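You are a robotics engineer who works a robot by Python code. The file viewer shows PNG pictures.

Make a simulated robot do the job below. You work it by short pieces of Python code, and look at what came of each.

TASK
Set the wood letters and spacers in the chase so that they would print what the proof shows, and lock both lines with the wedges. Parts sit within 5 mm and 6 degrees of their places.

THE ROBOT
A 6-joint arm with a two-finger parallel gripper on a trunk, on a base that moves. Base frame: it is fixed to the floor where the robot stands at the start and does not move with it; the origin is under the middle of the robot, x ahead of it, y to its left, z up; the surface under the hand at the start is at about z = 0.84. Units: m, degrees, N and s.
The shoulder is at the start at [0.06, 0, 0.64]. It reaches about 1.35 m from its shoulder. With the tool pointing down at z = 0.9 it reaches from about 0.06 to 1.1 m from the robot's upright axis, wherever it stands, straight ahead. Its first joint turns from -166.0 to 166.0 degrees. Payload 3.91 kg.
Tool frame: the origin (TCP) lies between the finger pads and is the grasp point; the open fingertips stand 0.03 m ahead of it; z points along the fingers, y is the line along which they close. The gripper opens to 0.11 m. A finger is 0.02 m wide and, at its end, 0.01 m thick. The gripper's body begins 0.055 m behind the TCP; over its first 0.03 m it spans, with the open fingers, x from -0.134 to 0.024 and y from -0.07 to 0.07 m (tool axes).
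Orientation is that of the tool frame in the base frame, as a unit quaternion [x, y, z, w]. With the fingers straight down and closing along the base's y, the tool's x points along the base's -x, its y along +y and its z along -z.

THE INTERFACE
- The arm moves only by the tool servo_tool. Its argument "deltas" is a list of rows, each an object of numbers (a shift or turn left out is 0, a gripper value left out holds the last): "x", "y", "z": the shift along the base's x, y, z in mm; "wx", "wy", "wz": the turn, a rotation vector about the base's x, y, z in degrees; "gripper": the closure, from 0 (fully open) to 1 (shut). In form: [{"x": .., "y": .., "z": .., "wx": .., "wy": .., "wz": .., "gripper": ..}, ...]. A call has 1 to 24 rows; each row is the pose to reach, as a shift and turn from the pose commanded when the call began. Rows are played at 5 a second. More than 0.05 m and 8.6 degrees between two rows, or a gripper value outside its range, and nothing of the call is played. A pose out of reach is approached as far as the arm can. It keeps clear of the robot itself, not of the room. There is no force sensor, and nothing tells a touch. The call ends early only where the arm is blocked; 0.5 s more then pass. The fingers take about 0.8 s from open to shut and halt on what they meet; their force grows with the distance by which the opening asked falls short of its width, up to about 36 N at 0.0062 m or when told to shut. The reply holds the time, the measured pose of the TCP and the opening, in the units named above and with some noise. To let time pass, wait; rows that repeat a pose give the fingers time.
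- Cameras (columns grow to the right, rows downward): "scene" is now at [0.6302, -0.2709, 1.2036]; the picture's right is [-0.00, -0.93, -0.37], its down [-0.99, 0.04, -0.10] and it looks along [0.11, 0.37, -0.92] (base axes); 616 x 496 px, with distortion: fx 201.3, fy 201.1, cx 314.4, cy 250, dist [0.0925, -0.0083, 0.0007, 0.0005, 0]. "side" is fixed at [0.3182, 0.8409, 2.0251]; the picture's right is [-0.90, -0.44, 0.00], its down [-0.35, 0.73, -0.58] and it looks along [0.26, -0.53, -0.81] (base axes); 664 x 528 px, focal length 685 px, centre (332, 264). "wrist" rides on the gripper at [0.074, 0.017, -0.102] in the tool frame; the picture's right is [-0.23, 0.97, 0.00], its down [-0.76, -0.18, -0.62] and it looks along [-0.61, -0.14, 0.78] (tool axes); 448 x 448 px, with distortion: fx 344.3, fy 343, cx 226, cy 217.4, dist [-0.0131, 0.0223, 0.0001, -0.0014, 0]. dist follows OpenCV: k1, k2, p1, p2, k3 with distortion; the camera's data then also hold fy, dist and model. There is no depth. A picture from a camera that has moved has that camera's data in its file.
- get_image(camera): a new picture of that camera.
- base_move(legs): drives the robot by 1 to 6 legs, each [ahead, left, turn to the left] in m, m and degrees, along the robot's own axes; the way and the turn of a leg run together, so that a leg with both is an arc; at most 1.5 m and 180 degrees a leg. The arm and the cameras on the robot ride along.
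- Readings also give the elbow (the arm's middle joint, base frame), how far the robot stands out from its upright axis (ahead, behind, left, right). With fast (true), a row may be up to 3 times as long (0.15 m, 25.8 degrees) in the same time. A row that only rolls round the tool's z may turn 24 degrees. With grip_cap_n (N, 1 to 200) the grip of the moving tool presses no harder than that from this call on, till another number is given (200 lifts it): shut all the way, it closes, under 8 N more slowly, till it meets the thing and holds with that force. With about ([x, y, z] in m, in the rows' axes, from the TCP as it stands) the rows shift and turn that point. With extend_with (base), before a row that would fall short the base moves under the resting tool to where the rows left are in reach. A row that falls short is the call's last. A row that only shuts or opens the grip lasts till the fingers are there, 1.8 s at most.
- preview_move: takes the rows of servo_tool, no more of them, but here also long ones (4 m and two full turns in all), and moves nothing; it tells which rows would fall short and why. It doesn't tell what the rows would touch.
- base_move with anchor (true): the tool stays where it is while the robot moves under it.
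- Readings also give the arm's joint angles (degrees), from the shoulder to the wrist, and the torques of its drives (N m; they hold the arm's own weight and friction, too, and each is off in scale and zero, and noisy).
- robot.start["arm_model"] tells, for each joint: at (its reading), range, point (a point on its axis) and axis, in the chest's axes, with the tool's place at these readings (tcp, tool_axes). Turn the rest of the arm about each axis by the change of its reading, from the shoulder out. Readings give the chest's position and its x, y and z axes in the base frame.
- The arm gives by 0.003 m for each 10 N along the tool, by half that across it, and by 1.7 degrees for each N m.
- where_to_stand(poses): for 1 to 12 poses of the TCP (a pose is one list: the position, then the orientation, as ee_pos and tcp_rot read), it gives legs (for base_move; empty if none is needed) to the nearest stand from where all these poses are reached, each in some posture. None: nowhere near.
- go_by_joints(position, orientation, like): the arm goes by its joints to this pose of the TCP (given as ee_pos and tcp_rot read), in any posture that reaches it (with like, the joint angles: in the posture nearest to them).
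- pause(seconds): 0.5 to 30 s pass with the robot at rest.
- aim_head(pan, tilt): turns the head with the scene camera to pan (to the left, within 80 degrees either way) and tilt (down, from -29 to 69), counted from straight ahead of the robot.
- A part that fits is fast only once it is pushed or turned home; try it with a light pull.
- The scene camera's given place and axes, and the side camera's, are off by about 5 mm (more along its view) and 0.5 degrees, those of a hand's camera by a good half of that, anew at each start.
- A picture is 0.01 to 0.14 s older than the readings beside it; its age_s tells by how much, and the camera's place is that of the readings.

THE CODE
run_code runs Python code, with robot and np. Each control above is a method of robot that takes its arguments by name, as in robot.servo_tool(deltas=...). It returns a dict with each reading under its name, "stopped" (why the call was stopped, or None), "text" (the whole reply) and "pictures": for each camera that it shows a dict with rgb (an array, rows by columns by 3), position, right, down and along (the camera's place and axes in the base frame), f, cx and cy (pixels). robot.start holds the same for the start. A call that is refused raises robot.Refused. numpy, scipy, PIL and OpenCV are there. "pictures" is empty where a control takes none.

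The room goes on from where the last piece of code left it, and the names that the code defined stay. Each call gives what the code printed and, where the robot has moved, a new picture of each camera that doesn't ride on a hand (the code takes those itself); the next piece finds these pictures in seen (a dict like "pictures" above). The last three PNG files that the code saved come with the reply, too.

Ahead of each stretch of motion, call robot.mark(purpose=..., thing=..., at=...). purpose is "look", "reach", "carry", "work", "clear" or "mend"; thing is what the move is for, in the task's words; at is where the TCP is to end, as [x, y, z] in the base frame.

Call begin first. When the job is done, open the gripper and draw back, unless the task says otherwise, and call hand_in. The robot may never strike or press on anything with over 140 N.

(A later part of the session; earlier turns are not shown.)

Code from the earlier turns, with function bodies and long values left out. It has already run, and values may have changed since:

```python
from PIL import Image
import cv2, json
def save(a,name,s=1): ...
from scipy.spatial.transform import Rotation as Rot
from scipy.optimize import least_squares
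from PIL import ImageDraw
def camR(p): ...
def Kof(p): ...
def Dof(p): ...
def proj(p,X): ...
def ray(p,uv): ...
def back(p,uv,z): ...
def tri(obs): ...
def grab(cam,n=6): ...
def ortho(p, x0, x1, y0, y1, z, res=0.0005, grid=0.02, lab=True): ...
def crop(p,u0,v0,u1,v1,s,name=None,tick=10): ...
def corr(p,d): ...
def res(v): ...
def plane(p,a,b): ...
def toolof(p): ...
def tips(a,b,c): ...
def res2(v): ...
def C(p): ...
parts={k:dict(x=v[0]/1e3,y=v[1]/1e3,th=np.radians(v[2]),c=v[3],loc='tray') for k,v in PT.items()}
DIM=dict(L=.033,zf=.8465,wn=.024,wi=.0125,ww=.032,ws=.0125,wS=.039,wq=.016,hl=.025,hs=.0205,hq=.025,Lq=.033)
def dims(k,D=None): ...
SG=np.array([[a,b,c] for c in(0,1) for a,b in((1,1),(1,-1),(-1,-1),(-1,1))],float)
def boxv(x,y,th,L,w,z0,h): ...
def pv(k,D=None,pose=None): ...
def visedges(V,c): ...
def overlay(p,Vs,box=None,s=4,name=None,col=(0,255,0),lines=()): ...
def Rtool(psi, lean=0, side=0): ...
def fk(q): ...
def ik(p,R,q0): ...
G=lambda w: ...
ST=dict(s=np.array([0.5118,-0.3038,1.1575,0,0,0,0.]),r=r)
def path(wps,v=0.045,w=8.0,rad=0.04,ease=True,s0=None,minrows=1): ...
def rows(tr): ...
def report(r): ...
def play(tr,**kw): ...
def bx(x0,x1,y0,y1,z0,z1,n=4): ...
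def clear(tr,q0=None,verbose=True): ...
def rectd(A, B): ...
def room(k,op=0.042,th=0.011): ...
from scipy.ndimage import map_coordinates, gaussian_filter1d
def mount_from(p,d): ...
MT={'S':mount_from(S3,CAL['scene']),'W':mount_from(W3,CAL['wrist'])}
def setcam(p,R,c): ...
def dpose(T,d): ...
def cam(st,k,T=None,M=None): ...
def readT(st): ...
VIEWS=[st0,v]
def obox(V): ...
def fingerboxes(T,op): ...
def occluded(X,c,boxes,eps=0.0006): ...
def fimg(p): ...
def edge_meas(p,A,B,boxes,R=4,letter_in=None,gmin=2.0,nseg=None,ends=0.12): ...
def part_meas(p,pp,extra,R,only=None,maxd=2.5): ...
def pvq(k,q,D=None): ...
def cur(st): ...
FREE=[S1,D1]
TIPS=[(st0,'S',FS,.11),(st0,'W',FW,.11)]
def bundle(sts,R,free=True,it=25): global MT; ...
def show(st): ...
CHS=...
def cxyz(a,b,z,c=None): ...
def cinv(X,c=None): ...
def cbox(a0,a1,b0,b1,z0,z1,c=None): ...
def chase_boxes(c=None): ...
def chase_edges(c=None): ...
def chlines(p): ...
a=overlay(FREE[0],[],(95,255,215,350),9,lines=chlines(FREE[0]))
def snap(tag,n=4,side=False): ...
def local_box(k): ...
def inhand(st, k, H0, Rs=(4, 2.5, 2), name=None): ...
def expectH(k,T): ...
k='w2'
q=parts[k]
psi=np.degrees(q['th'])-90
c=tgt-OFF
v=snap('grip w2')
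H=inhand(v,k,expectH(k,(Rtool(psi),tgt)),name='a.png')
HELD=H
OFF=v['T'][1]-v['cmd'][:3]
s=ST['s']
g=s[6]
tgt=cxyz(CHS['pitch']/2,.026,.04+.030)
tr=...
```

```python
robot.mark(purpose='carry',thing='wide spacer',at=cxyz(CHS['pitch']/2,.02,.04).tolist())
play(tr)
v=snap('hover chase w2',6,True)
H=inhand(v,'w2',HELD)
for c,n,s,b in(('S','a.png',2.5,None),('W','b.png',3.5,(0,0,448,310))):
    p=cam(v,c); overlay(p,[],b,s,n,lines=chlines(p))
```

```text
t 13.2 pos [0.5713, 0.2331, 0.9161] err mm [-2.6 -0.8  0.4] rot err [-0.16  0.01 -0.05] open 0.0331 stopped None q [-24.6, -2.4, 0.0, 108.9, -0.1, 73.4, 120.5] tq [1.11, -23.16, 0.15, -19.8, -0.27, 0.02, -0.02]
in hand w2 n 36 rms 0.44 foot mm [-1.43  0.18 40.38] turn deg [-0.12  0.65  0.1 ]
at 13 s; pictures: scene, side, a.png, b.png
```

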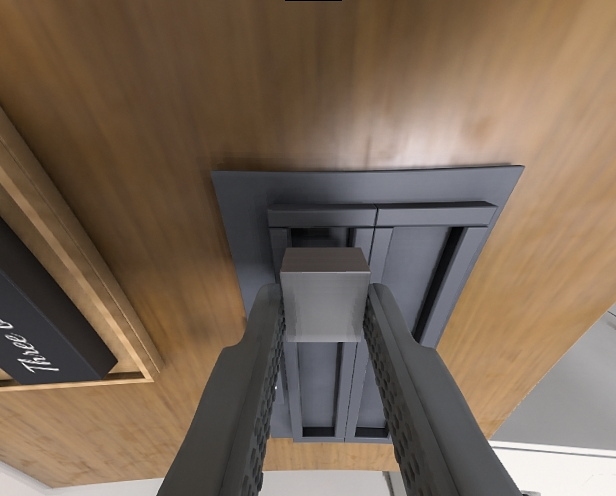

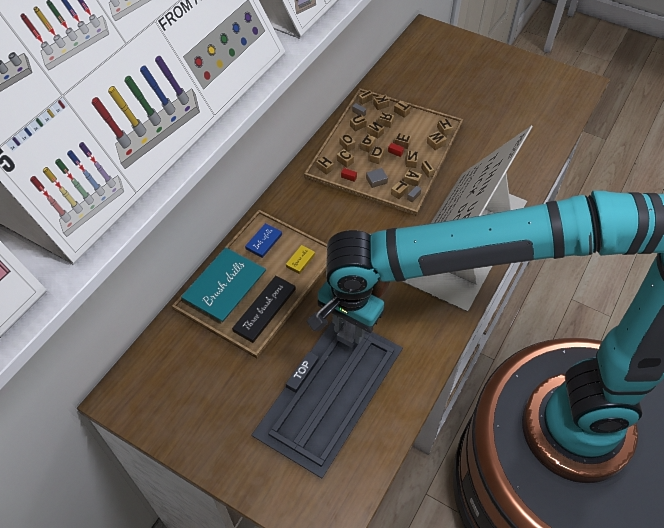

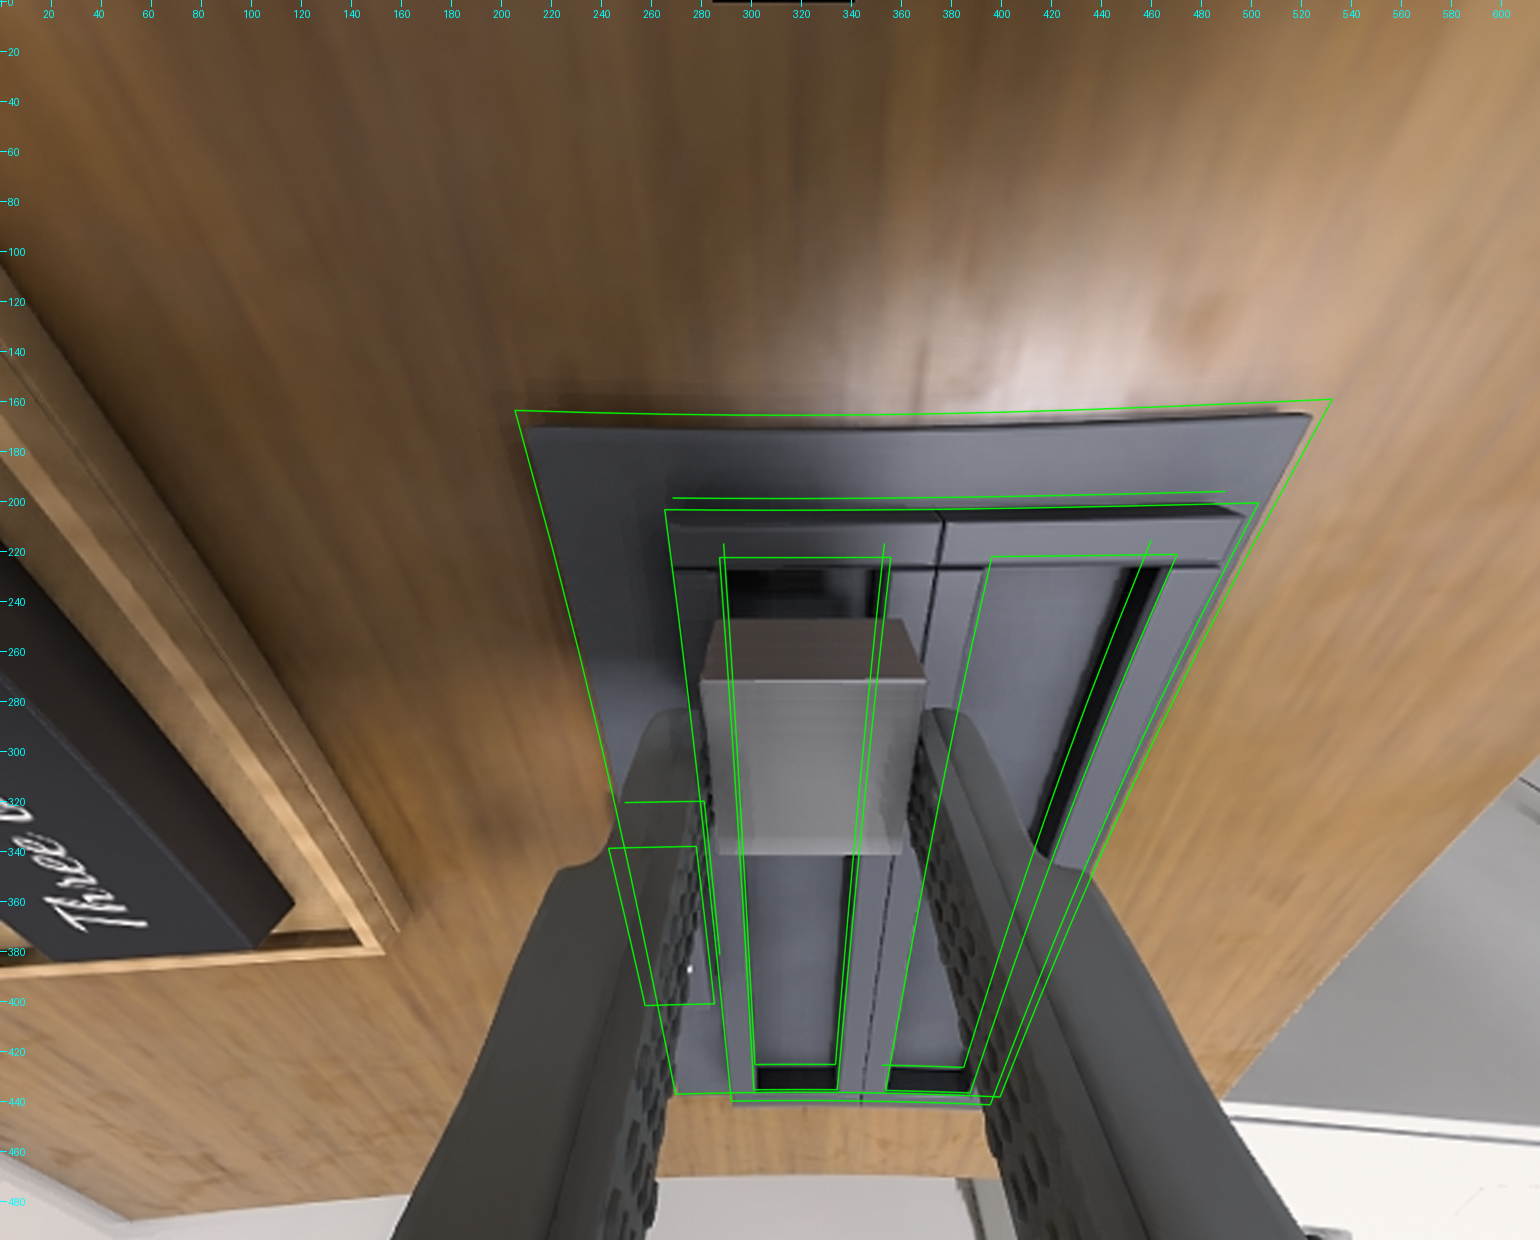

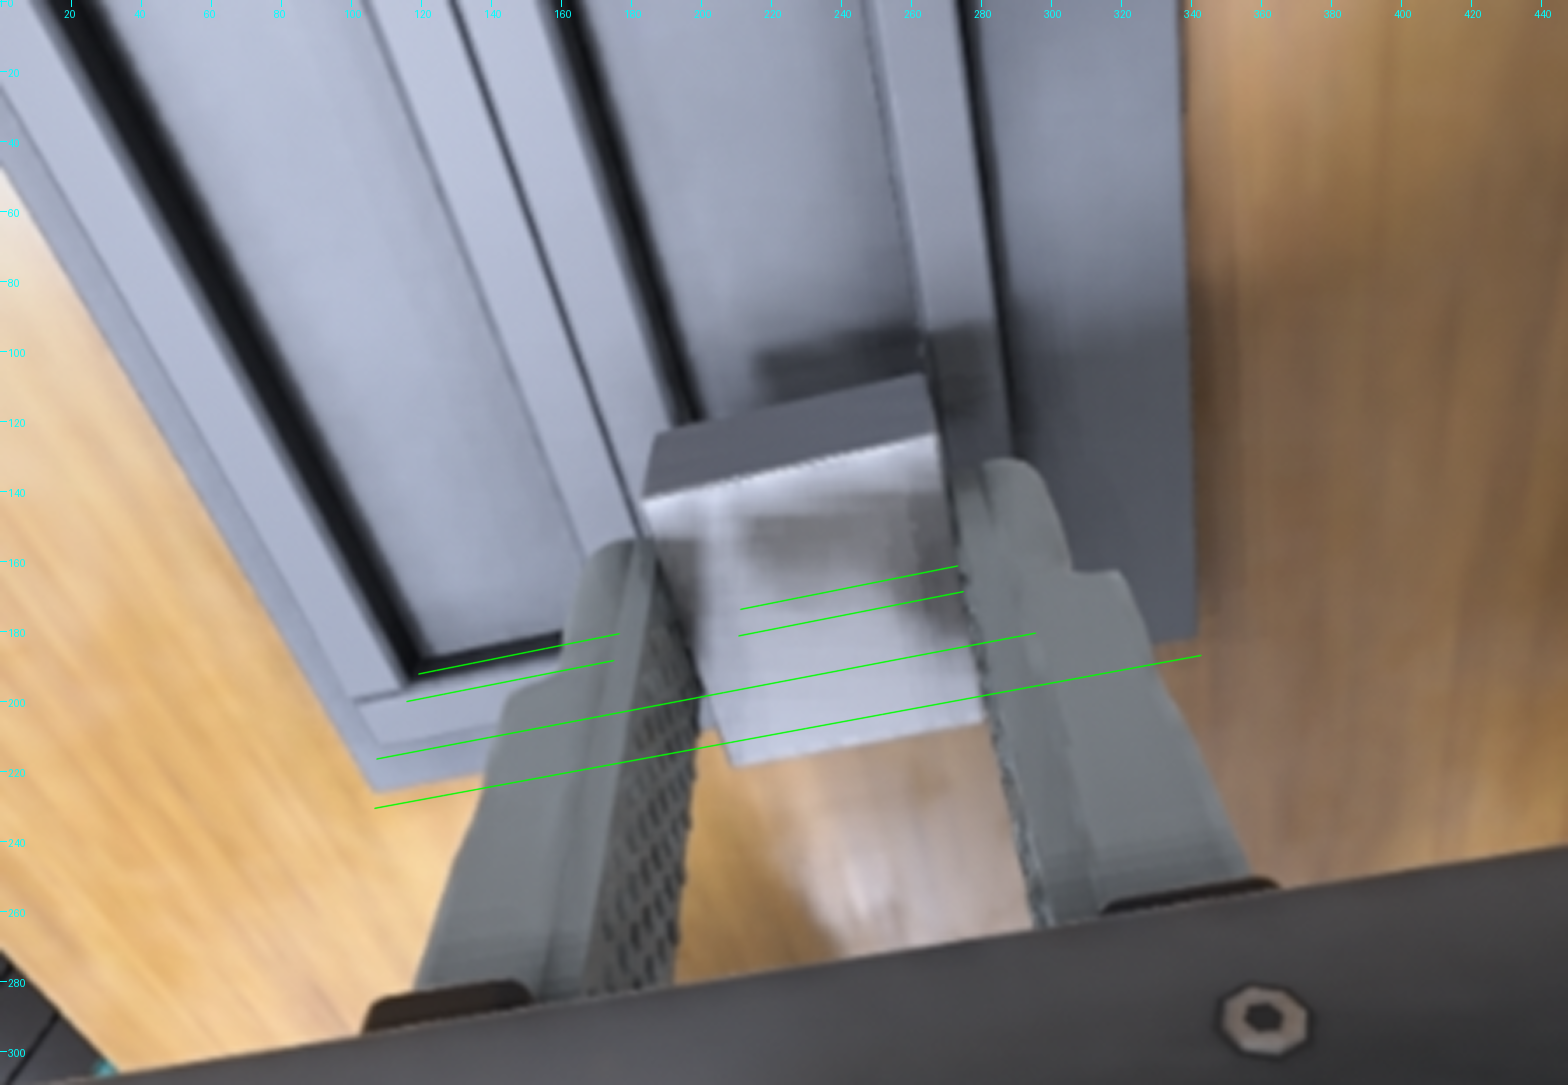

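```python
def gam(p,g=.6): 
    q=dict(p); q['rgb']=(255*(p['rgb']/255.)**g).astype(np.uint8); return q
crop(gam(v['S']),200,155,530,275,5,'a.png')
crop(gam(v['S']),260,330,410,455,9,'b.png')
crop(gam(v['W'],1),0,0,350,240,4.5,'c.png')
```

```text
at 13 s; pictures: a.png, b.png, c.png
```

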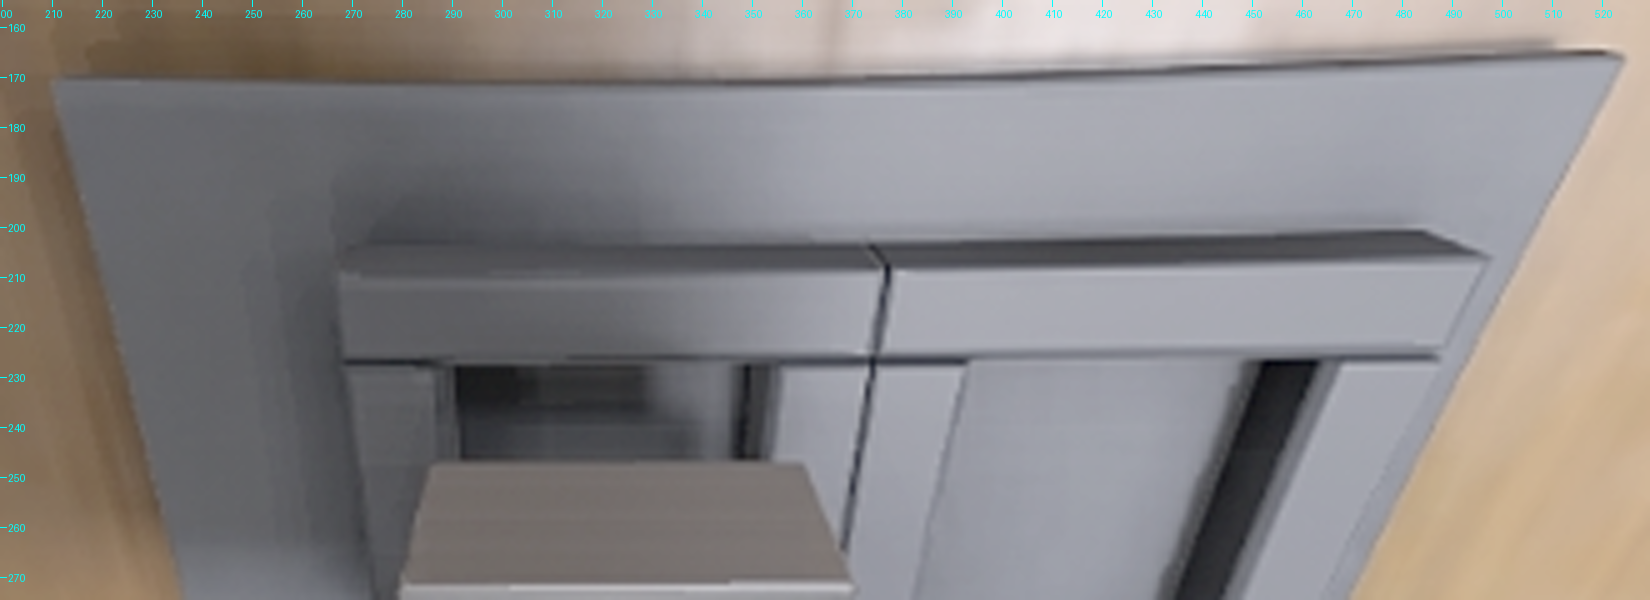

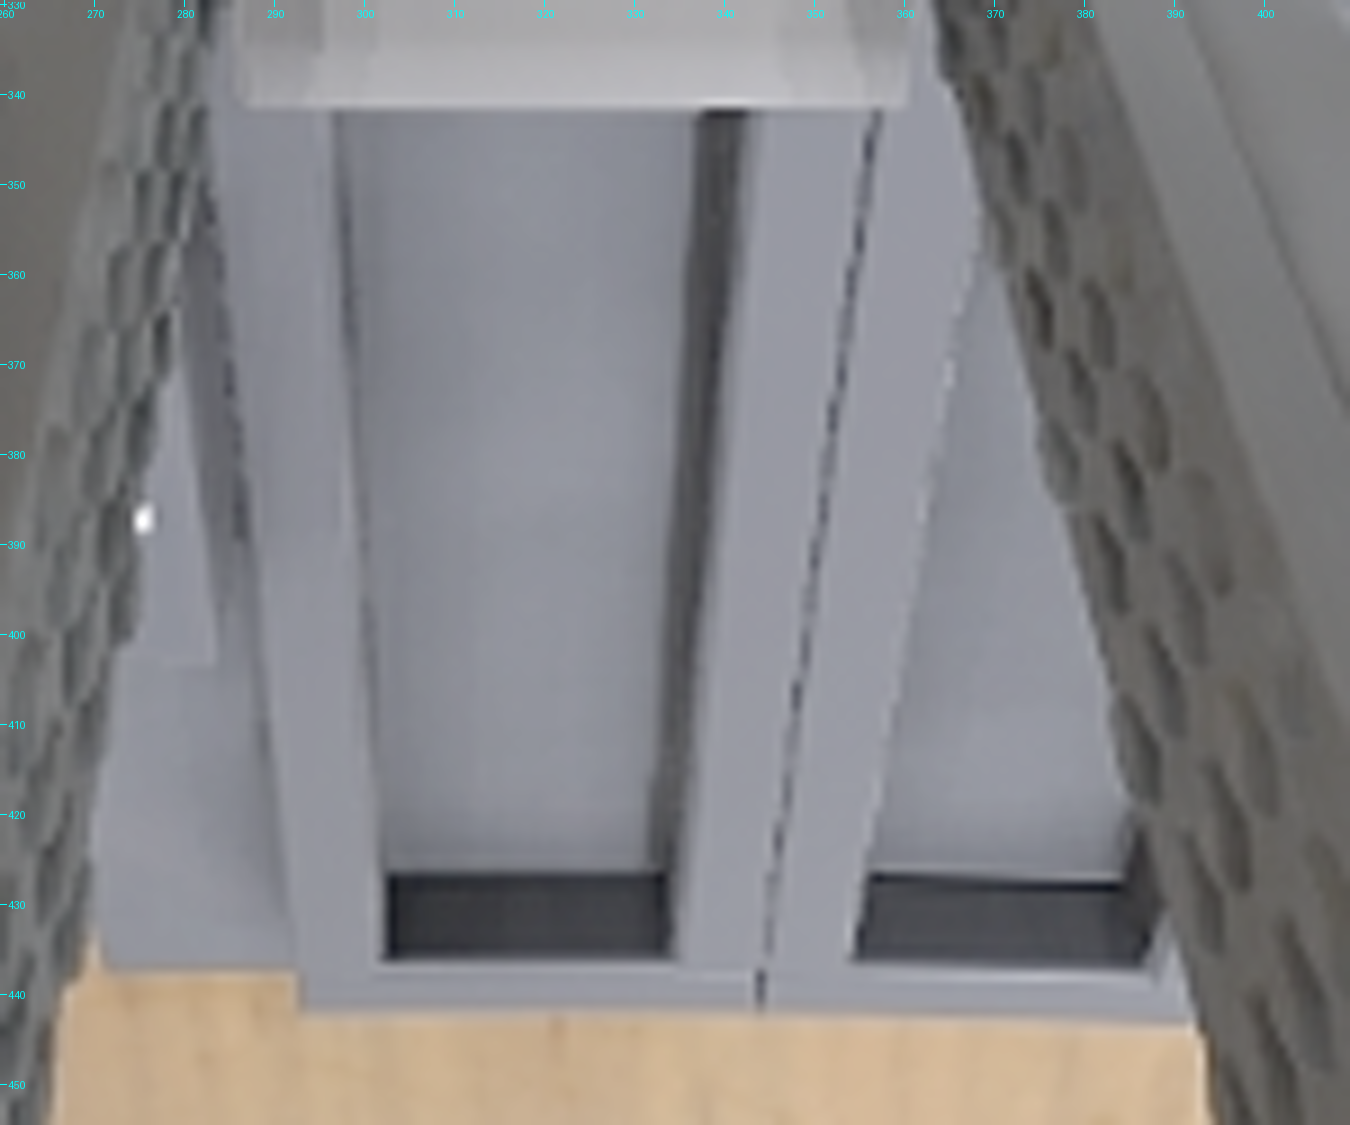

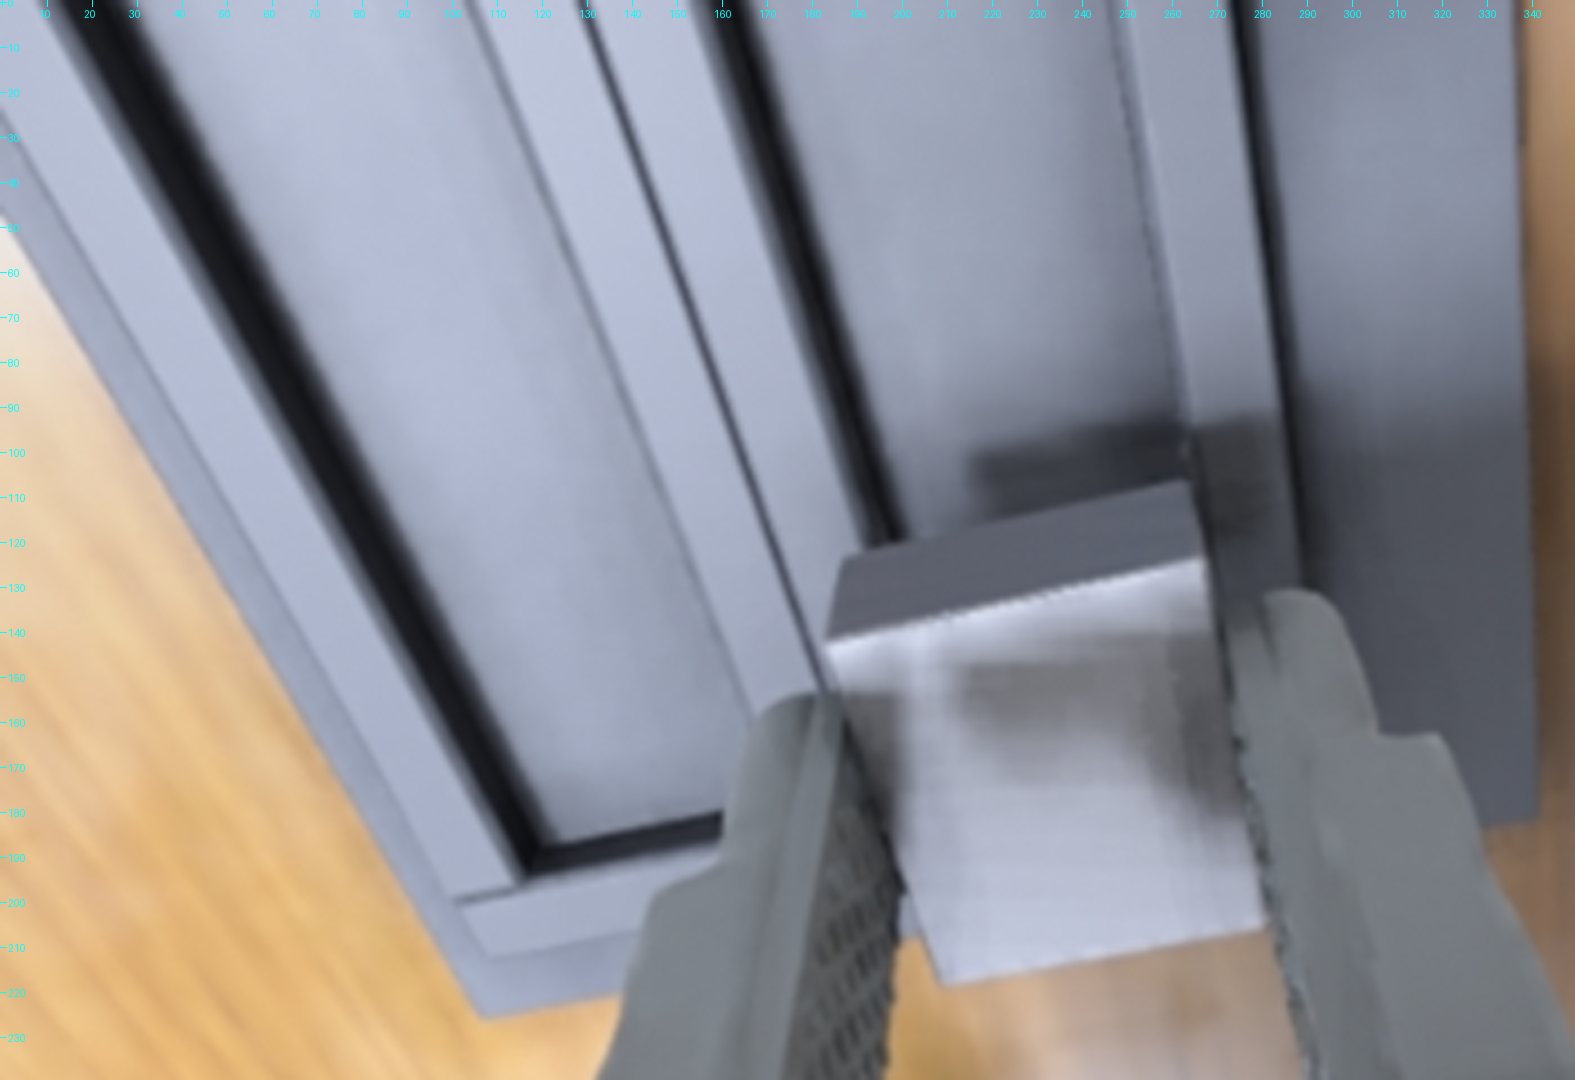

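```python
CHS.update(ch=.0015,x=.5405,y=.2135)
def sym(c):
    o=c['pitch']/2+c['cw']/2; i=c['pitch']/2-c['cw']/2
    return dict(c,o=o,i=i,ao=o+c['rw'])
OBS=[('S','0,0,hr',(374.3,226.5)),('S','0,-ew,hr',(377,207.7)),('S','0,-ew,0',(373.8,203)),('S','-ao,-ew,hr',(497.5,206)),('S','-ao,-ew,0',(484.5,200.5)),('S','ao,-ew,hr',(267,208.3)),
('S','-ao,0,hr',(487.5,225.8)),('S','ao,0,hr',(268.3,226.5)),('S','pa1,pb0,0',(209.7,170.5)),('S','pa0,pb0,0',(524,166)),('S','0,cl+ew,hr',(343.8,441.8)),('S','o,cl,0',(302.4,426.5)),('S','o,cl,hr',(302,436.2)),('S','i,cl,hr',(334.6,436.2)),('S','-i,cl,hr',(354,436.4)),('S','pa1,pb1,0',(270.5,437.2)),('S','t0,tb1,ht',(283.3,403)),
('S','i,B,0',(346.3,230)),('S','i,B,0',(337,342)),('S','i,B,hr-ch',(350,230)),('S','i,B,hr-ch',(342,342)),('S','i-ch,B,hr',(355,230)),('S','o,B,hr-ch',(290.5,230)),('S','o+ch,B,hr',(286.3,230)),('S','-o,B,0',(451,227)),('S','-o,B,0',(434.5,272)),('S','-o,B,hr-ch',(463,227)),('S','-o-ch,B,hr',(467.8,227)),('S','-i+ch,B,hr',(392.7,229)),('S','0,B,hr',(356.8,343)),('S','0,B,hr',(348,405)),('S','t0,B,ht',(279.5,365)),
('W','0,B,hr',(129.5,2)),('W','0,B,hr',(182,151)),('W','-o,0,0',(123.5,187)),('W','-o-ch/2,0,hr',(115,195.5)),('W','-ao,0,hr',(100,200)),('W','-ao,-ew,hr',(108.5,212)),('W','pa0,pb0,0',(107,226)),('W','pa1,pb0,0',(341.5,181.5)),('W','i,B,0',(166.5,2)),('W','i,B,0',(201,117)),('W','i,B,hr-ch',(158.5,2)),('W','i,B,hr-ch',(193,119)),('W','-o,B,0',(28.5,2)),('W','-o,B,hr-ch',(14.5,2)),('W','ao,B,hr',(273,2)),('W','ao,B,hr',(287.7,125)),('W','pa1,B,0',(336,2))]
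CK=['x','y','th','zp','hr','cw','cl','pitch','rw','ew','t0','tb1','ht','pa0','pa1','pb0','pb1','ch']
T0=readT(v); c0=np.array([CHS[k] for k in CK])
def cres(p,c,ex,uv):
    e=sym(c)
    if 'B' in ex:
        X=np.array([cxyz(*eval(ex,{},dict(e,B=b)),c) for b in(0,.2)]); n=np.cross(X[0]-p['position'],X[1]-p['position']); n/=np.linalg.norm(n)
        return [ray(p,uv)[0]@n*p['f']]
    return proj(p,cxyz(*eval(ex,{},e),c))-uv
def f(x):
    c=dict(CHS); c.update(zip(CK,c0+x[:-3])); T=dpose(T0,np.r_[x[-3:],0,0,0]); ps={k:cam(v,k,T) for k in'SW'}
    return np.concatenate([np.array(cres(ps[k],c,ex,uv))/.5 for k,ex,uv in OBS]+[x[-3:]/np.radians(.12),x[:-3]/.01,[(c['t0']-sym(c)['ao']-.002)/.003,(c['tb1']-.162)/.002]])
o=least_squares(f,np.zeros(len(CK)+3),x_scale='jac',loss='soft_l1')
CHS.update(zip(CK,c0+o.x[:-3])); v['T']=dpose(T0,np.r_[o.x[-3:],0,0,0]); show(v)
print({k:round(float(x)*1000,2) for k,x in sym(CHS).items()},np.degrees(CHS['th']))
print(np.round(o.fun*.5,1))
def subdiv(lines,n=8): return [(A+(B-A)*i/n,A+(B-A)*(i+1)/n) for A,B in lines for i in range(n)]
for c,n,s,b in(('S','a.png',4.5,(200,155,530,455)),('W','b.png',4,(0,0,360,250))):
    p=cam(v,c); overlay(gam(p,.7),[],b,s,n,lines=subdiv(chlines(p)))
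```

```text
hover chase w2 vis [0.5708 0.2323 0.9156] vis-cmd [-3.1 -1.5 -0.1] vis-ee [-0.5 -0.8 -0.5] rot-cmd [-0.27 -0.02 -0.05]
{'x': 541.24, 'y': 212.83, 'th': -98.17, 'zp': 846.7, 'hr': 8.61, 'cw': 32.97, 'cl': 244.41, 'pitch': 56.05, 'rw': 10.61, 'ew': 10.0, 't0': 57.75, 't1': 80.0, 'tb0': 82.0, 'tb1': 161.97, 'ht': 15.81, 'pa0': -65.22, 'pa1': 82.01, 'pb0': -25.55, 'pb1': 269.78, 'ch': 1.67, 'o': 44.51, 'i': 11.54, 'ao': 55.12} -5.6248710065034375
[-0.2  0.1  0.3  0.3 -0.8 -0.2 -0.  -0.3 -0.7  0.  -0.5 -0.   0.1 -0.4  0.6  0.3 -0.3 -0.1 -0.2  0.1 -0.5 -0.8  0.2 -0.8  0.1  0.3 -1.6  0.3  0.7  0.4  0.2
 -0.   0.4 -0.   2.1  1.5  0.9 -1.4 -0.3 -0.6 -0.   0.  -0.3 -1.  -0.2  0.2 -0.4 -0.  -0.4 -0.2  0.2 -3.1  0.5  0.4  0.6 -0.5 -0.7 -1.4  0.7 -0.3  0.  -0.2
  0.3  2.4  3.1 -1.5 -2.5  2.1 -1.1  0.7 -0.3 -0.  -0.4 -0.2 -0.   0.  -0.   0.1 -0.   0.  -0.1 -0.   0.   0.  -0.   0.1 -0.   0.   0.  -0.   0.  -0.1  0.
  0.1 -0. ]
at 13 s; pictures: a.png, b.png
```

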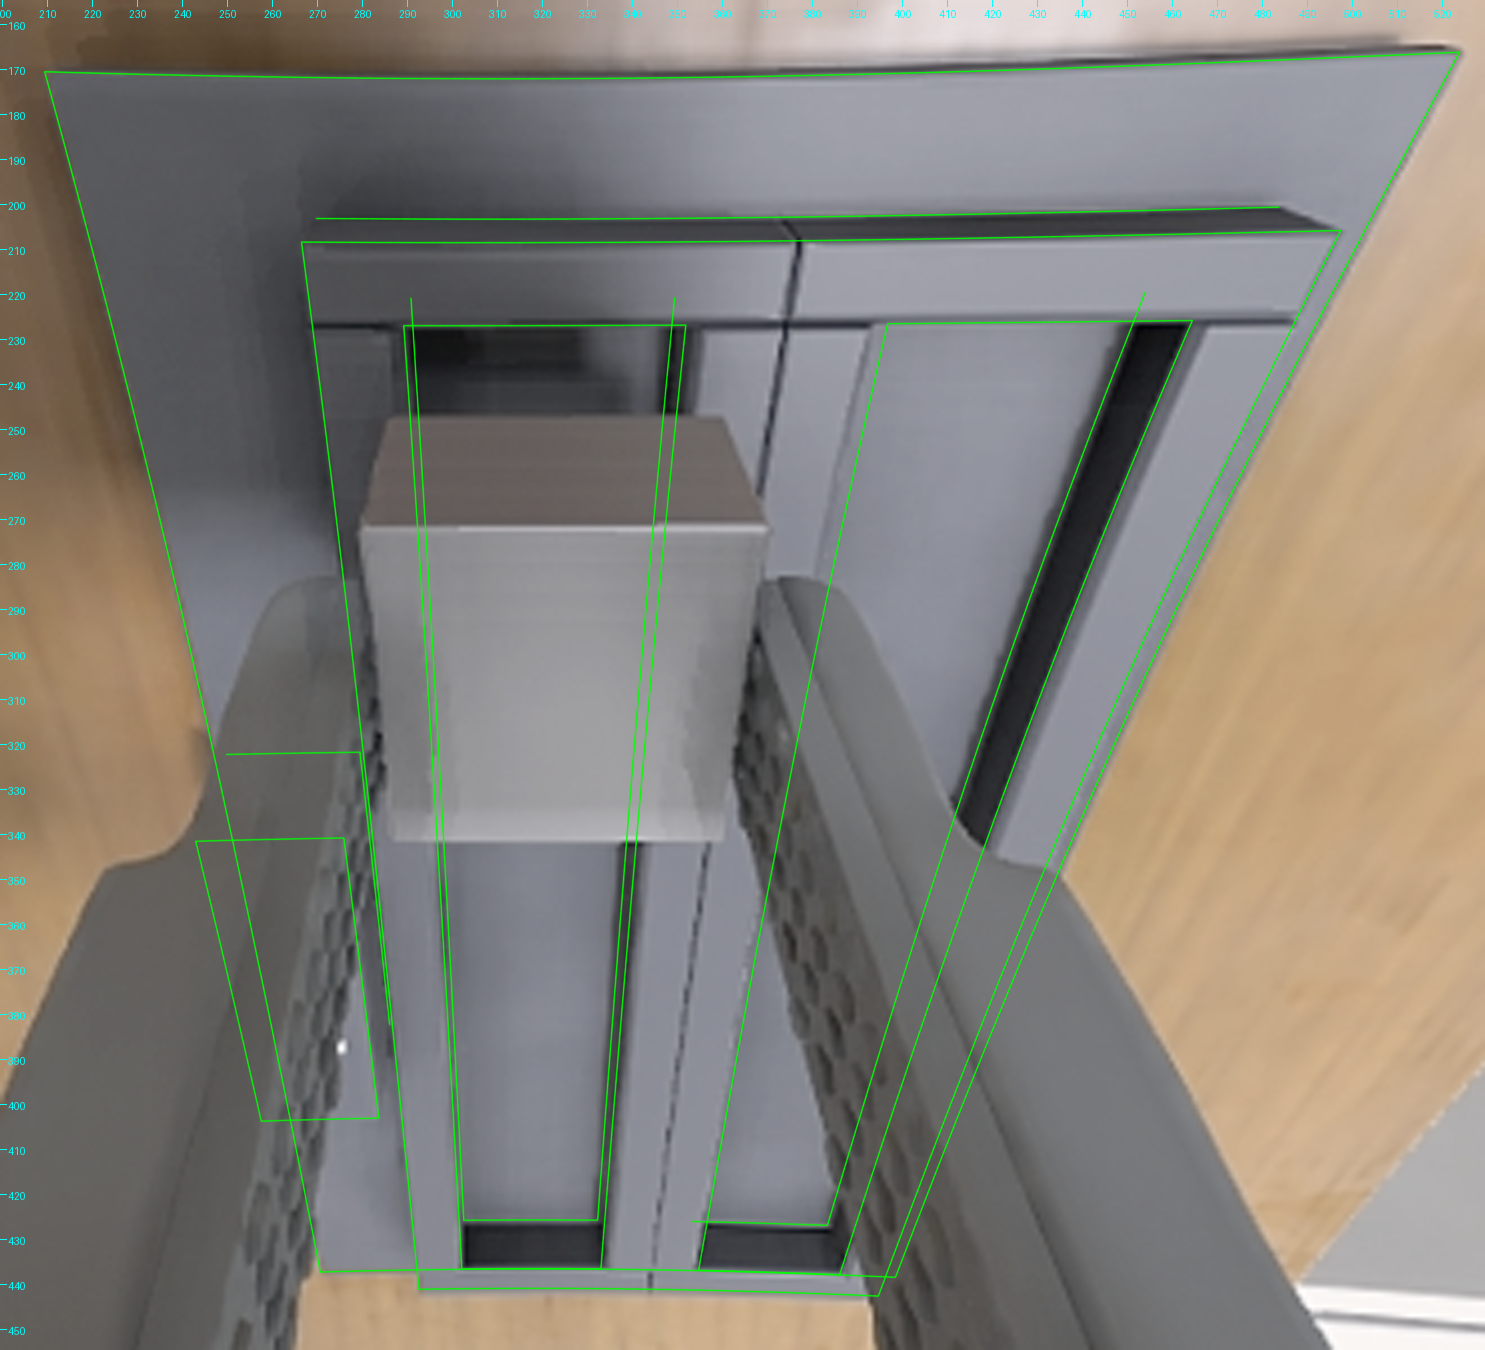

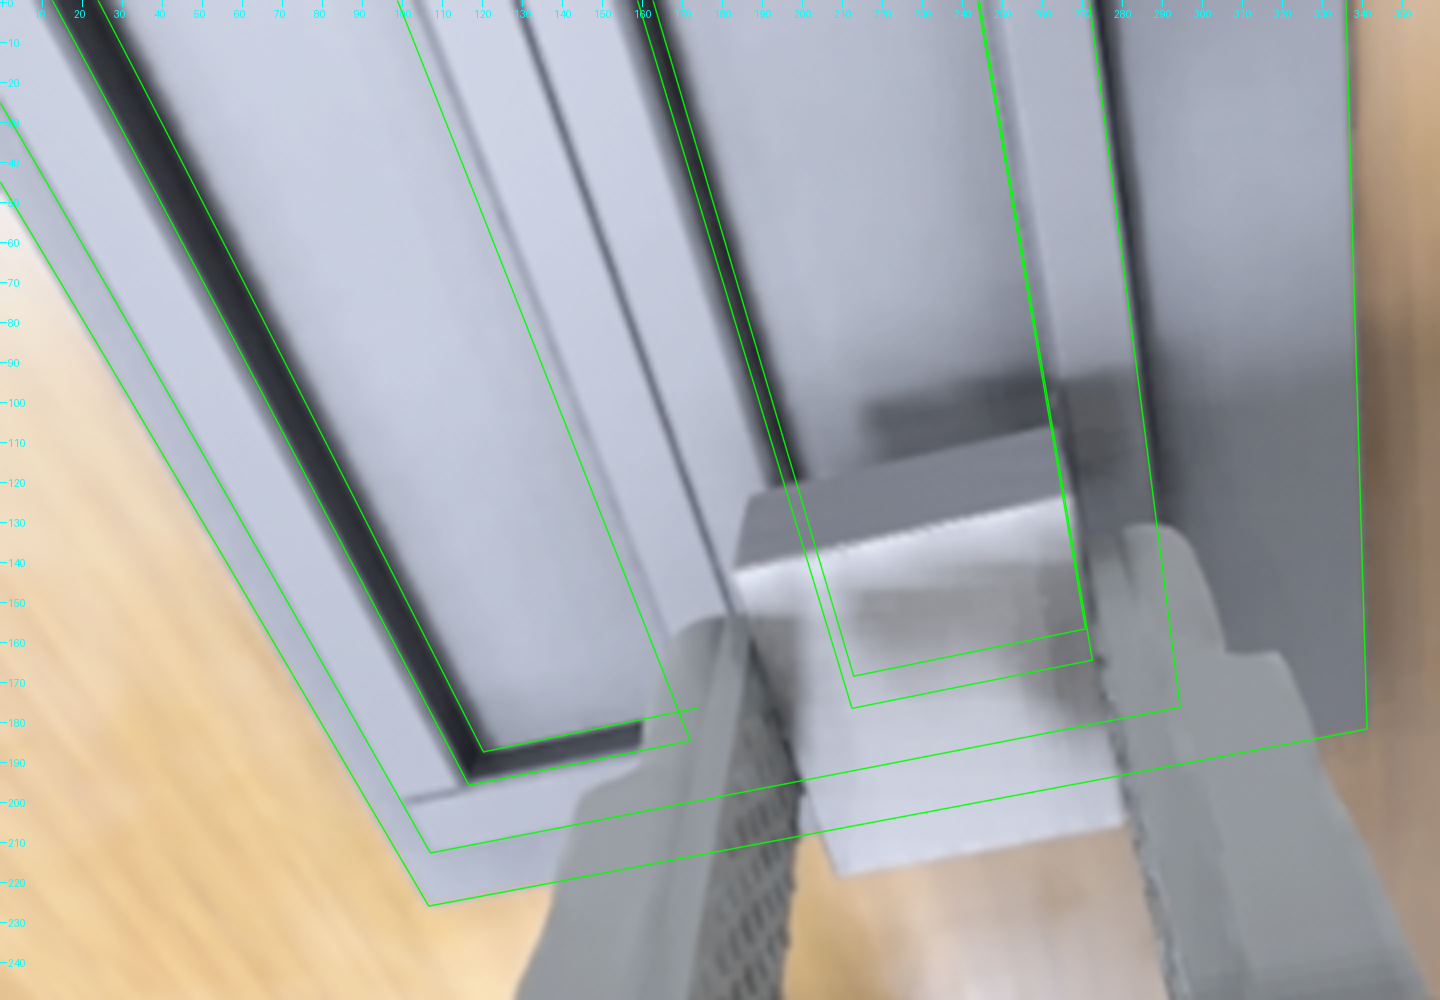

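```python
OBS2=[o_ for o_ in OBS if not(o_[1] in('i,B,0','-o,B,0','-o,0,0','o,cl,0'))]+[('W','-i+ch,B,hr',(107.5,2)),('W','-i+ch,B,hr',(168,155)),('W','o+ch,B,hr',(250.5,2)),('W','i-ch,B,hr',(153.7,2)),('W','-o-ch,B,hr',(10.5,2))]
OBS_=OBS; OBS=OBS2; c0=np.array([CHS[k] for k in CK])
o=least_squares(f,np.zeros(len(CK)+3),x_scale='jac',loss='soft_l1')
CHS.update(zip(CK,c0+o.x[:-3])); v['T']=dpose(T0,np.r_[o.x[-3:],0,0,0]); show(v)
print({k:round(float(x)*1000,2) for k,x in sym(CHS).items()},np.degrees(CHS['th']))
print(np.round(o.fun*.5,1))
Xf=v['T'][1]+v['T'][0]@H[1]; print('foot in chase',cinv(Xf)*1000)
p=cam(v,'S')
# cross-section brightness profiles, sampled on the rail-top plane
import matplotlib; matplotlib.use('Agg'); import matplotlib.pyplot as plt
fig,ax=plt.subplots(2,1,figsize=(16,9))
a=np.arange(-.06,.06,.0001)
for A,c,bs in((ax[0],'S',(.0015,.006)),(ax[1],'W',(.058,.066))):
    p=cam(v,c); X=cxyz(a[:,None],np.linspace(*bs,8)[None],CHS['hr']); uv=proj(p,X)
    A.plot(a*1000,map_coordinates(p['rgb'].mean(2),[uv[...,1],uv[...,0]],order=1).mean(1)); A.set_xticks(np.arange(-60,61,4)); A.grid()
plt.tight_layout(); plt.savefig('a.png')
```

```text
hover chase w2 vis [0.5708 0.2323 0.9156] vis-cmd [-3.1 -1.5 -0.1] vis-ee [-0.5 -0.8 -0.5] rot-cmd [-0.29 -0.07 -0.05]
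{'x': 541.32, 'y': 212.81, 'th': -97.85, 'zp': 846.88, 'hr': 8.24, 'cw': 34.25, 'cl': 244.28, 'pitch': 55.5, 'rw': 10.29, 'ew': 10.0, 't0': 57.78, 't1': 80.0, 'tb0': 82.0, 'tb1': 161.96, 'ht': 15.62, 'pa0': -65.05, 'pa1': 81.98, 'pb0': -25.54, 'pb1': 269.19, 'ch': 1.41, 'o': 44.87, 'i': 10.62, 'ao': 55.16} -5.606122329466923
[-0.3  0.   0.2  0.2 -0.8 -0.1 -0.2 -0.4 -0.3  0.2 -0.5 -0.1 -0.  -0.5  0.6  0.2 -0.3  0.1 -0.1  0.2 -0.4 -1.  -0.2  0.1 -0.7  0.1 -0.1  0.2  0.2 -0.   0.4
 -0.   2.5 -0.3  0.8 -1.3 -0.2 -0.5 -0.2 -1.  -0.5 -0.  -0.4 -0.2  0.1  0.1  0.6 -0.5 -0.8 -1.4  0.7 -0.1  0.2 -0.2  0.3  0.4 -0.7 -0.3  0.7 -0.3 -0.   1.2
  2.6  1.   0.   0.7 -0.5 -0.4 -0.   0.  -0.   0.   0.  -0.   0.1 -0.  -0.  -0.   0.   0.  -0.  -0.   0.  -0.   0.  -0.  -0.   0.1 -0. ]
foot in chase [27.6887 20.6898 28.3473]
Traceback (most recent call last):
  File "code22", line 11, in <module>
    import matplotlib; matplotlib.use('Agg'); import matplotlib.pyplot as plt
    ^^^^^^^^^^^^^^^^^
ModuleNotFoundError: No module named 'matplotlib'
at 13 s; pictures: none, as the robot has not moved
```

```python
def cortho(p,a0,a1,b0,b1,z,res=.0001,g=.7,marks=True):
    a=np.arange(a1,a0,-res); b=np.arange(b1,b0,-res); uv=proj(p,cxyz(a[:,None],b[None],z)).astype(np.float32)
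    I=Image.fromarray(cv2.remap(gam(p,g)['rgb'],uv[...,0],uv[...,1],cv2.INTER_CUBIC)); d=ImageDraw.Draw(I)
    for t in np.arange(np.ceil(a0*1000),a1*1000):
        y=(a1-t/1000)/res; d.line([0,y,8 if t%5 else 16,y],fill=(0,255,255))
        if t%5==0: d.text((18,y-5),'%d'%t,fill=(0,255,255))
    for t in np.arange(np.ceil(b0*1000),b1*1000):
        x=(b1-t/1000)/res; d.line([x,0,x,8 if t%5 else 16],fill=(0,255,255))
        if t%10==0: d.text((x-8,18),'%d'%t,fill=(0,255,255))
    return np.array(I)
Image.fromarray(np.hstack([cortho(cam(v,'W'),-.06,.06,.045,.075,CHS['hr']),cortho(cam(v,'S'),-.06,.06,.125,.165,CHS['hr']),cortho(cam(v,'S'),-.06,.06,-.015,.015,CHS['hr'])])).save('a.png')
```

```text
at 13 s; pictures: a.png
```

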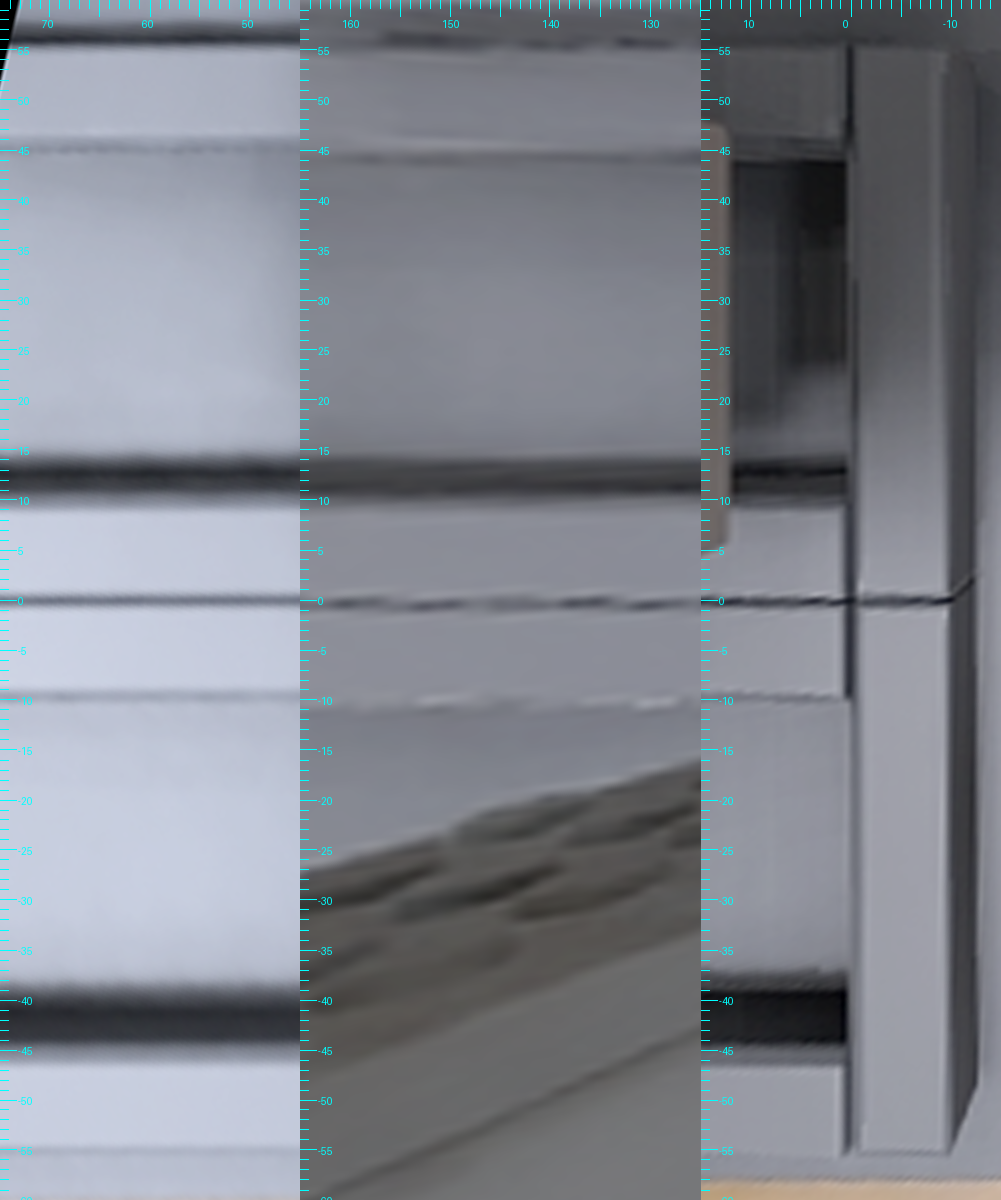

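```python
CHS.update(pitch=.0552,cw=.0344,rw=.0104)
def prof(p,A,B,boxes,R):
    t=np.linspace(0,1,12); X=A+t[:,None]*(B-A); u=proj(p,X); H_,W_=p['rgb'].shape[:2]
    if not((u[:,0]>R+3)&(u[:,0]<W_-R-4)&(u[:,1]>R+5)&(u[:,1]<H_-R-4)).all(): return None
    tg=u[-1]-u[0]; l=np.linalg.norm(tg)
    if l<3: return None
    tg/=l; n=np.array([-tg[1],tg[0]]); ds=np.arange(-R-2,R+2.01,.25)
    d=np.linalg.norm(X.mean(0)-p['position']); side=np.cross(B-A,X.mean(0)-p['position']); side*=d/p['f']*(R*.6)/np.linalg.norm(side)
    if occluded(np.r_[X,X+side,X-side],p['position'],boxes).any(): return None
    Pp=u[:,None]+ds[None,:,None]*n; F=fimg(p)
    return ds,np.stack([map_coordinates(F[...,c],[Pp[...,1],Pp[...,0]],order=1).mean(0) for c in range(3)],1),X.mean(0),n
def peak(ds,g,R,gmin):
    sc=g*np.exp(-ds**2/(2*(R*.7)**2)); sc[:8]=0; sc[-8:]=0; j=sc.argmax()
    while 0<j<len(g)-1 and max(g[j-1],g[j+1])>g[j]: j+=1 if g[j+1]>g[j-1] else -1
    if j<7 or j>len(g)-8 or g[j]<gmin: return None
    return ds[j]+.25*.5*(g[j-1]-g[j+1])/(g[j-1]-2*g[j]+g[j+1]-1e-9)
def chase_meas(p,boxes,R):
    c=sym(CHS); M=[]; h=c['hr']-.0002; own=[obox(V) for V in chase_boxes()]
    segs=[('v',(0,b,h),(0,b+.014,h)) for b in np.arange(.002,c['cl']-.012,.014)]
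    for b in(0,c['cl']): segs+=[('v',(a0,b,h),(a0+.007,b,h)) for a0 in(-.054,-.0085,.0015,.047)]
    for a in(c['pa0'],c['pa1']): segs+=[('p',(a,b,0),(a,b+.02,0)) for b in np.arange(c['pb0']+.004,c['pb1']-.022,.021)]
    for b in(c['pb0'],c['pb1']): segs+=[('p',(a,b,0),(a+.015,b,0)) for a in np.arange(c['pa0']+.004,c['pa1']-.017,.0155)]
    for ty,A,B in segs:
        o=prof(p,cxyz(*A),cxyz(*B),boxes+(own if ty=='p' else own[-1:]),R)
        if o is None: continue
        ds,pr,X,n=o
        if ty=='v': d=peak(ds,gaussian_filter1d(pr.mean(1),3,order=2)*16,R,1.5)
        else: d=peak(ds,abs(gaussian_filter1d((pr[:,0]-pr[:,2])/pr.mean(1)*150,3,order=1))*4,R,4)
        if d is not None: M.append((X,proj(p,X)+d*n,n,1. if ty=='v' else .6))
    return M
def heldbox(T,H,k):
    return obox(local_box(k)@(T[0]@H[0]).T+T[1]+T[0]@H[1])
def rob(e): return np.sign(e)*np.sqrt(np.log1p(e*e))
def locate(st,where,held=None,Rs=(6,3,2),T=None):
    Q=readT(st); T=T or Q; pp={k:q for k,q in parts.items() if q['loc']==where}
    for R in Rs:
        ex=fingerboxes(T,st['open']+.002)
        if held: hb=heldbox(T,held[1],held[0]); ex=ex+[(hb[0],hb[1],hb[2]+.001)]
        M=[]
        for c in'SW':
            p=cam(st,c,T)
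            if where=='tray':
                for k,sg,uv,n,w in part_meas(p,pp,ex,R,maxd=.3):
                    V=pv(k); X=V[2]+(sg[0]+1)/2*(V[1]-V[2])+(sg[1]+1)/2*(V[3]-V[2])+sg[2]*(V[6]-V[2]); M.append((c,X,uv,n,w))
            else:
                bs=[(lambda b:(b[0]+[0,0,.0008],b[1],b[2]+[.0003,.0003,.0008]))(obox(pv(k))) for k in pp]
                M+=[(c,)+m for m in chase_meas(p,ex+bs,R)]
        A={c:[np.array([m[j] for m in M if m[0]==c]) for j in(1,2,3,4)] for c in'SW' if any(m[0]==c for m in M)}
        def f(x):
            t=dpose(Q,x); r=[x/np.r_[[np.radians(.15)]*3,[.0012]*3]]
            for c,(X,uv,n,w) in A.items(): r.append(rob(((proj(cam(st,c,t),X)-uv)*n).sum(1)/.5)*w)
            return np.concatenate(r)
        o=least_squares(f,np.r_[Rot.from_matrix(T[0]@Q[0].T).as_rotvec(),T[1]-Q[1]],x_scale=[.005]*3+[.001]*3); T=dpose(Q,o.x)
    st['T']=T; sd=np.sqrt(np.diag(np.linalg.inv(o.jac.T@o.jac)))
    print('located n',{c:len(a[0]) for c,a in A.items()},'rms',np.sqrt(np.mean(o.fun**2)).round(2),'sd mm',np.round(sd[3:]*1e3,2),end=' | '); show(st)
    return T
def footc(T,H):
    Rp=T[0]@H[0]; F=cinv(T[1]+T[0]@H[1]); Rc=Rot.from_euler('z',CHS['th']).as_matrix(); Rr=Rc.T@Rp
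    if Rr[0,0]<0: Rr=Rr@np.diag([-1.,-1,1])
    w=np.degrees(Rot.from_matrix(Rr).as_rotvec()); print('foot a,b,z',np.round(F*1e3,2),'turn',np.round(w,2)); return F,w
Tm=v['T']; T=locate(v,'chase',('w2',H)); footc(T,H); footc(Tm,H)
```

```text
located n {'S': 32, 'W': 11} rms 0.45 sd mm [0.2  0.17 0.23] | hover chase w2 vis [0.5709 0.2325 0.9148] vis-cmd [-3.  -1.4 -0.8] vis-ee [-0.4 -0.6 -1.3] rot-cmd [-0.21 -0.   -0.17]
foot a,b,z [27.66 20.86 27.58] turn [ 0.    0.07 -0.44]
foot a,b,z [27.69 20.69 28.35] turn [-0.07 -0.01 -0.32]
at 13 s; pictures: none, as the robot has not moved
```

```python
DIM.update(wn=.0239,wi=.0138,ww=.0318,ws=.0138,wS=.0397)
def cmdfor(st,H,a,b,z,yaw=True):
    T=st['T']; F=T[1]+T[0]@H[1]; s=st['cmd'].copy(); s[:3]+=cxyz(a,b,z)-F
    if yaw:
        Rr=Rot.from_euler('z',CHS['th']).as_matrix().T@T[0]@H[0]
        e=(np.degrees(np.arctan2(Rr[1,0],Rr[0,0]))+90)%180-90; s[3]-=e
        s[:3]-=(Rot.from_euler('z',-e,degrees=True).as_matrix()-np.eye(3))@(F-T[1])
    return s
s=cmdfor(v,H,.0276,.022,.0015); s1=s.copy(); s1[2]+=.012
tr=path([s1,s],v=.010,rad=.005); print(len(tr))
play(tr)
v=snap('in chase w2'); H=inhand(v,'w2',H); T=locate(v,'chase',('w2',H)); footc(T,H)
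def look(v,held=None,name='a.png',where='chase'):
    Vs=[pv(k) for k,q in parts.items() if q['loc']==where]
    if held: Vs.append(local_box(held[0])@(v['T'][0]@held[1][0]).T+v['T'][1]+v['T'][0]@held[1][1])
    ims=[]
    for c,b in(('S',(215,170,435,390)),('W',(115,30,335,250))):
        p=cam(v,c); ims.append(overlay(gam(p,.7 if c=='S' else 1),Vs,b,4))
    Image.fromarray(np.hstack(ims)).save(name)
look(v,('w2',H))
```

```text
5
t 14.5 pos [0.5726, 0.2352, 0.8901] err mm [-1.3  0.2  0.5] rot err [-0.15  0.17 -0.17] open 0.0331 stopped None q [-24.8, -1.6, 0.0, 110.8, -0.2, 70.9, 120.2] tq [-0.01, -23.06, -0.13, -20.95, -0.27, -0.17, -0.2]
in hand w2 n 36 rms 0.58 foot mm [-1.46  0.04 40.26] turn deg [ 0.28 -0.14  0.24]
located n {'S': 28, 'W': 12} rms 0.61 sd mm [0.17 0.16 0.21] | in chase w2 vis [0.5716 0.234  0.8903] vis-cmd [-2.3 -1.   0.7] vis-ee [-1.  -1.2  0.2] rot-cmd [-0.46  0.14 -0.13]
foot a,b,z [28.06 22.28  3.17] turn [-0.4   0.46 -0.2 ]
at 14 s; pictures: scene, side, a.png
```

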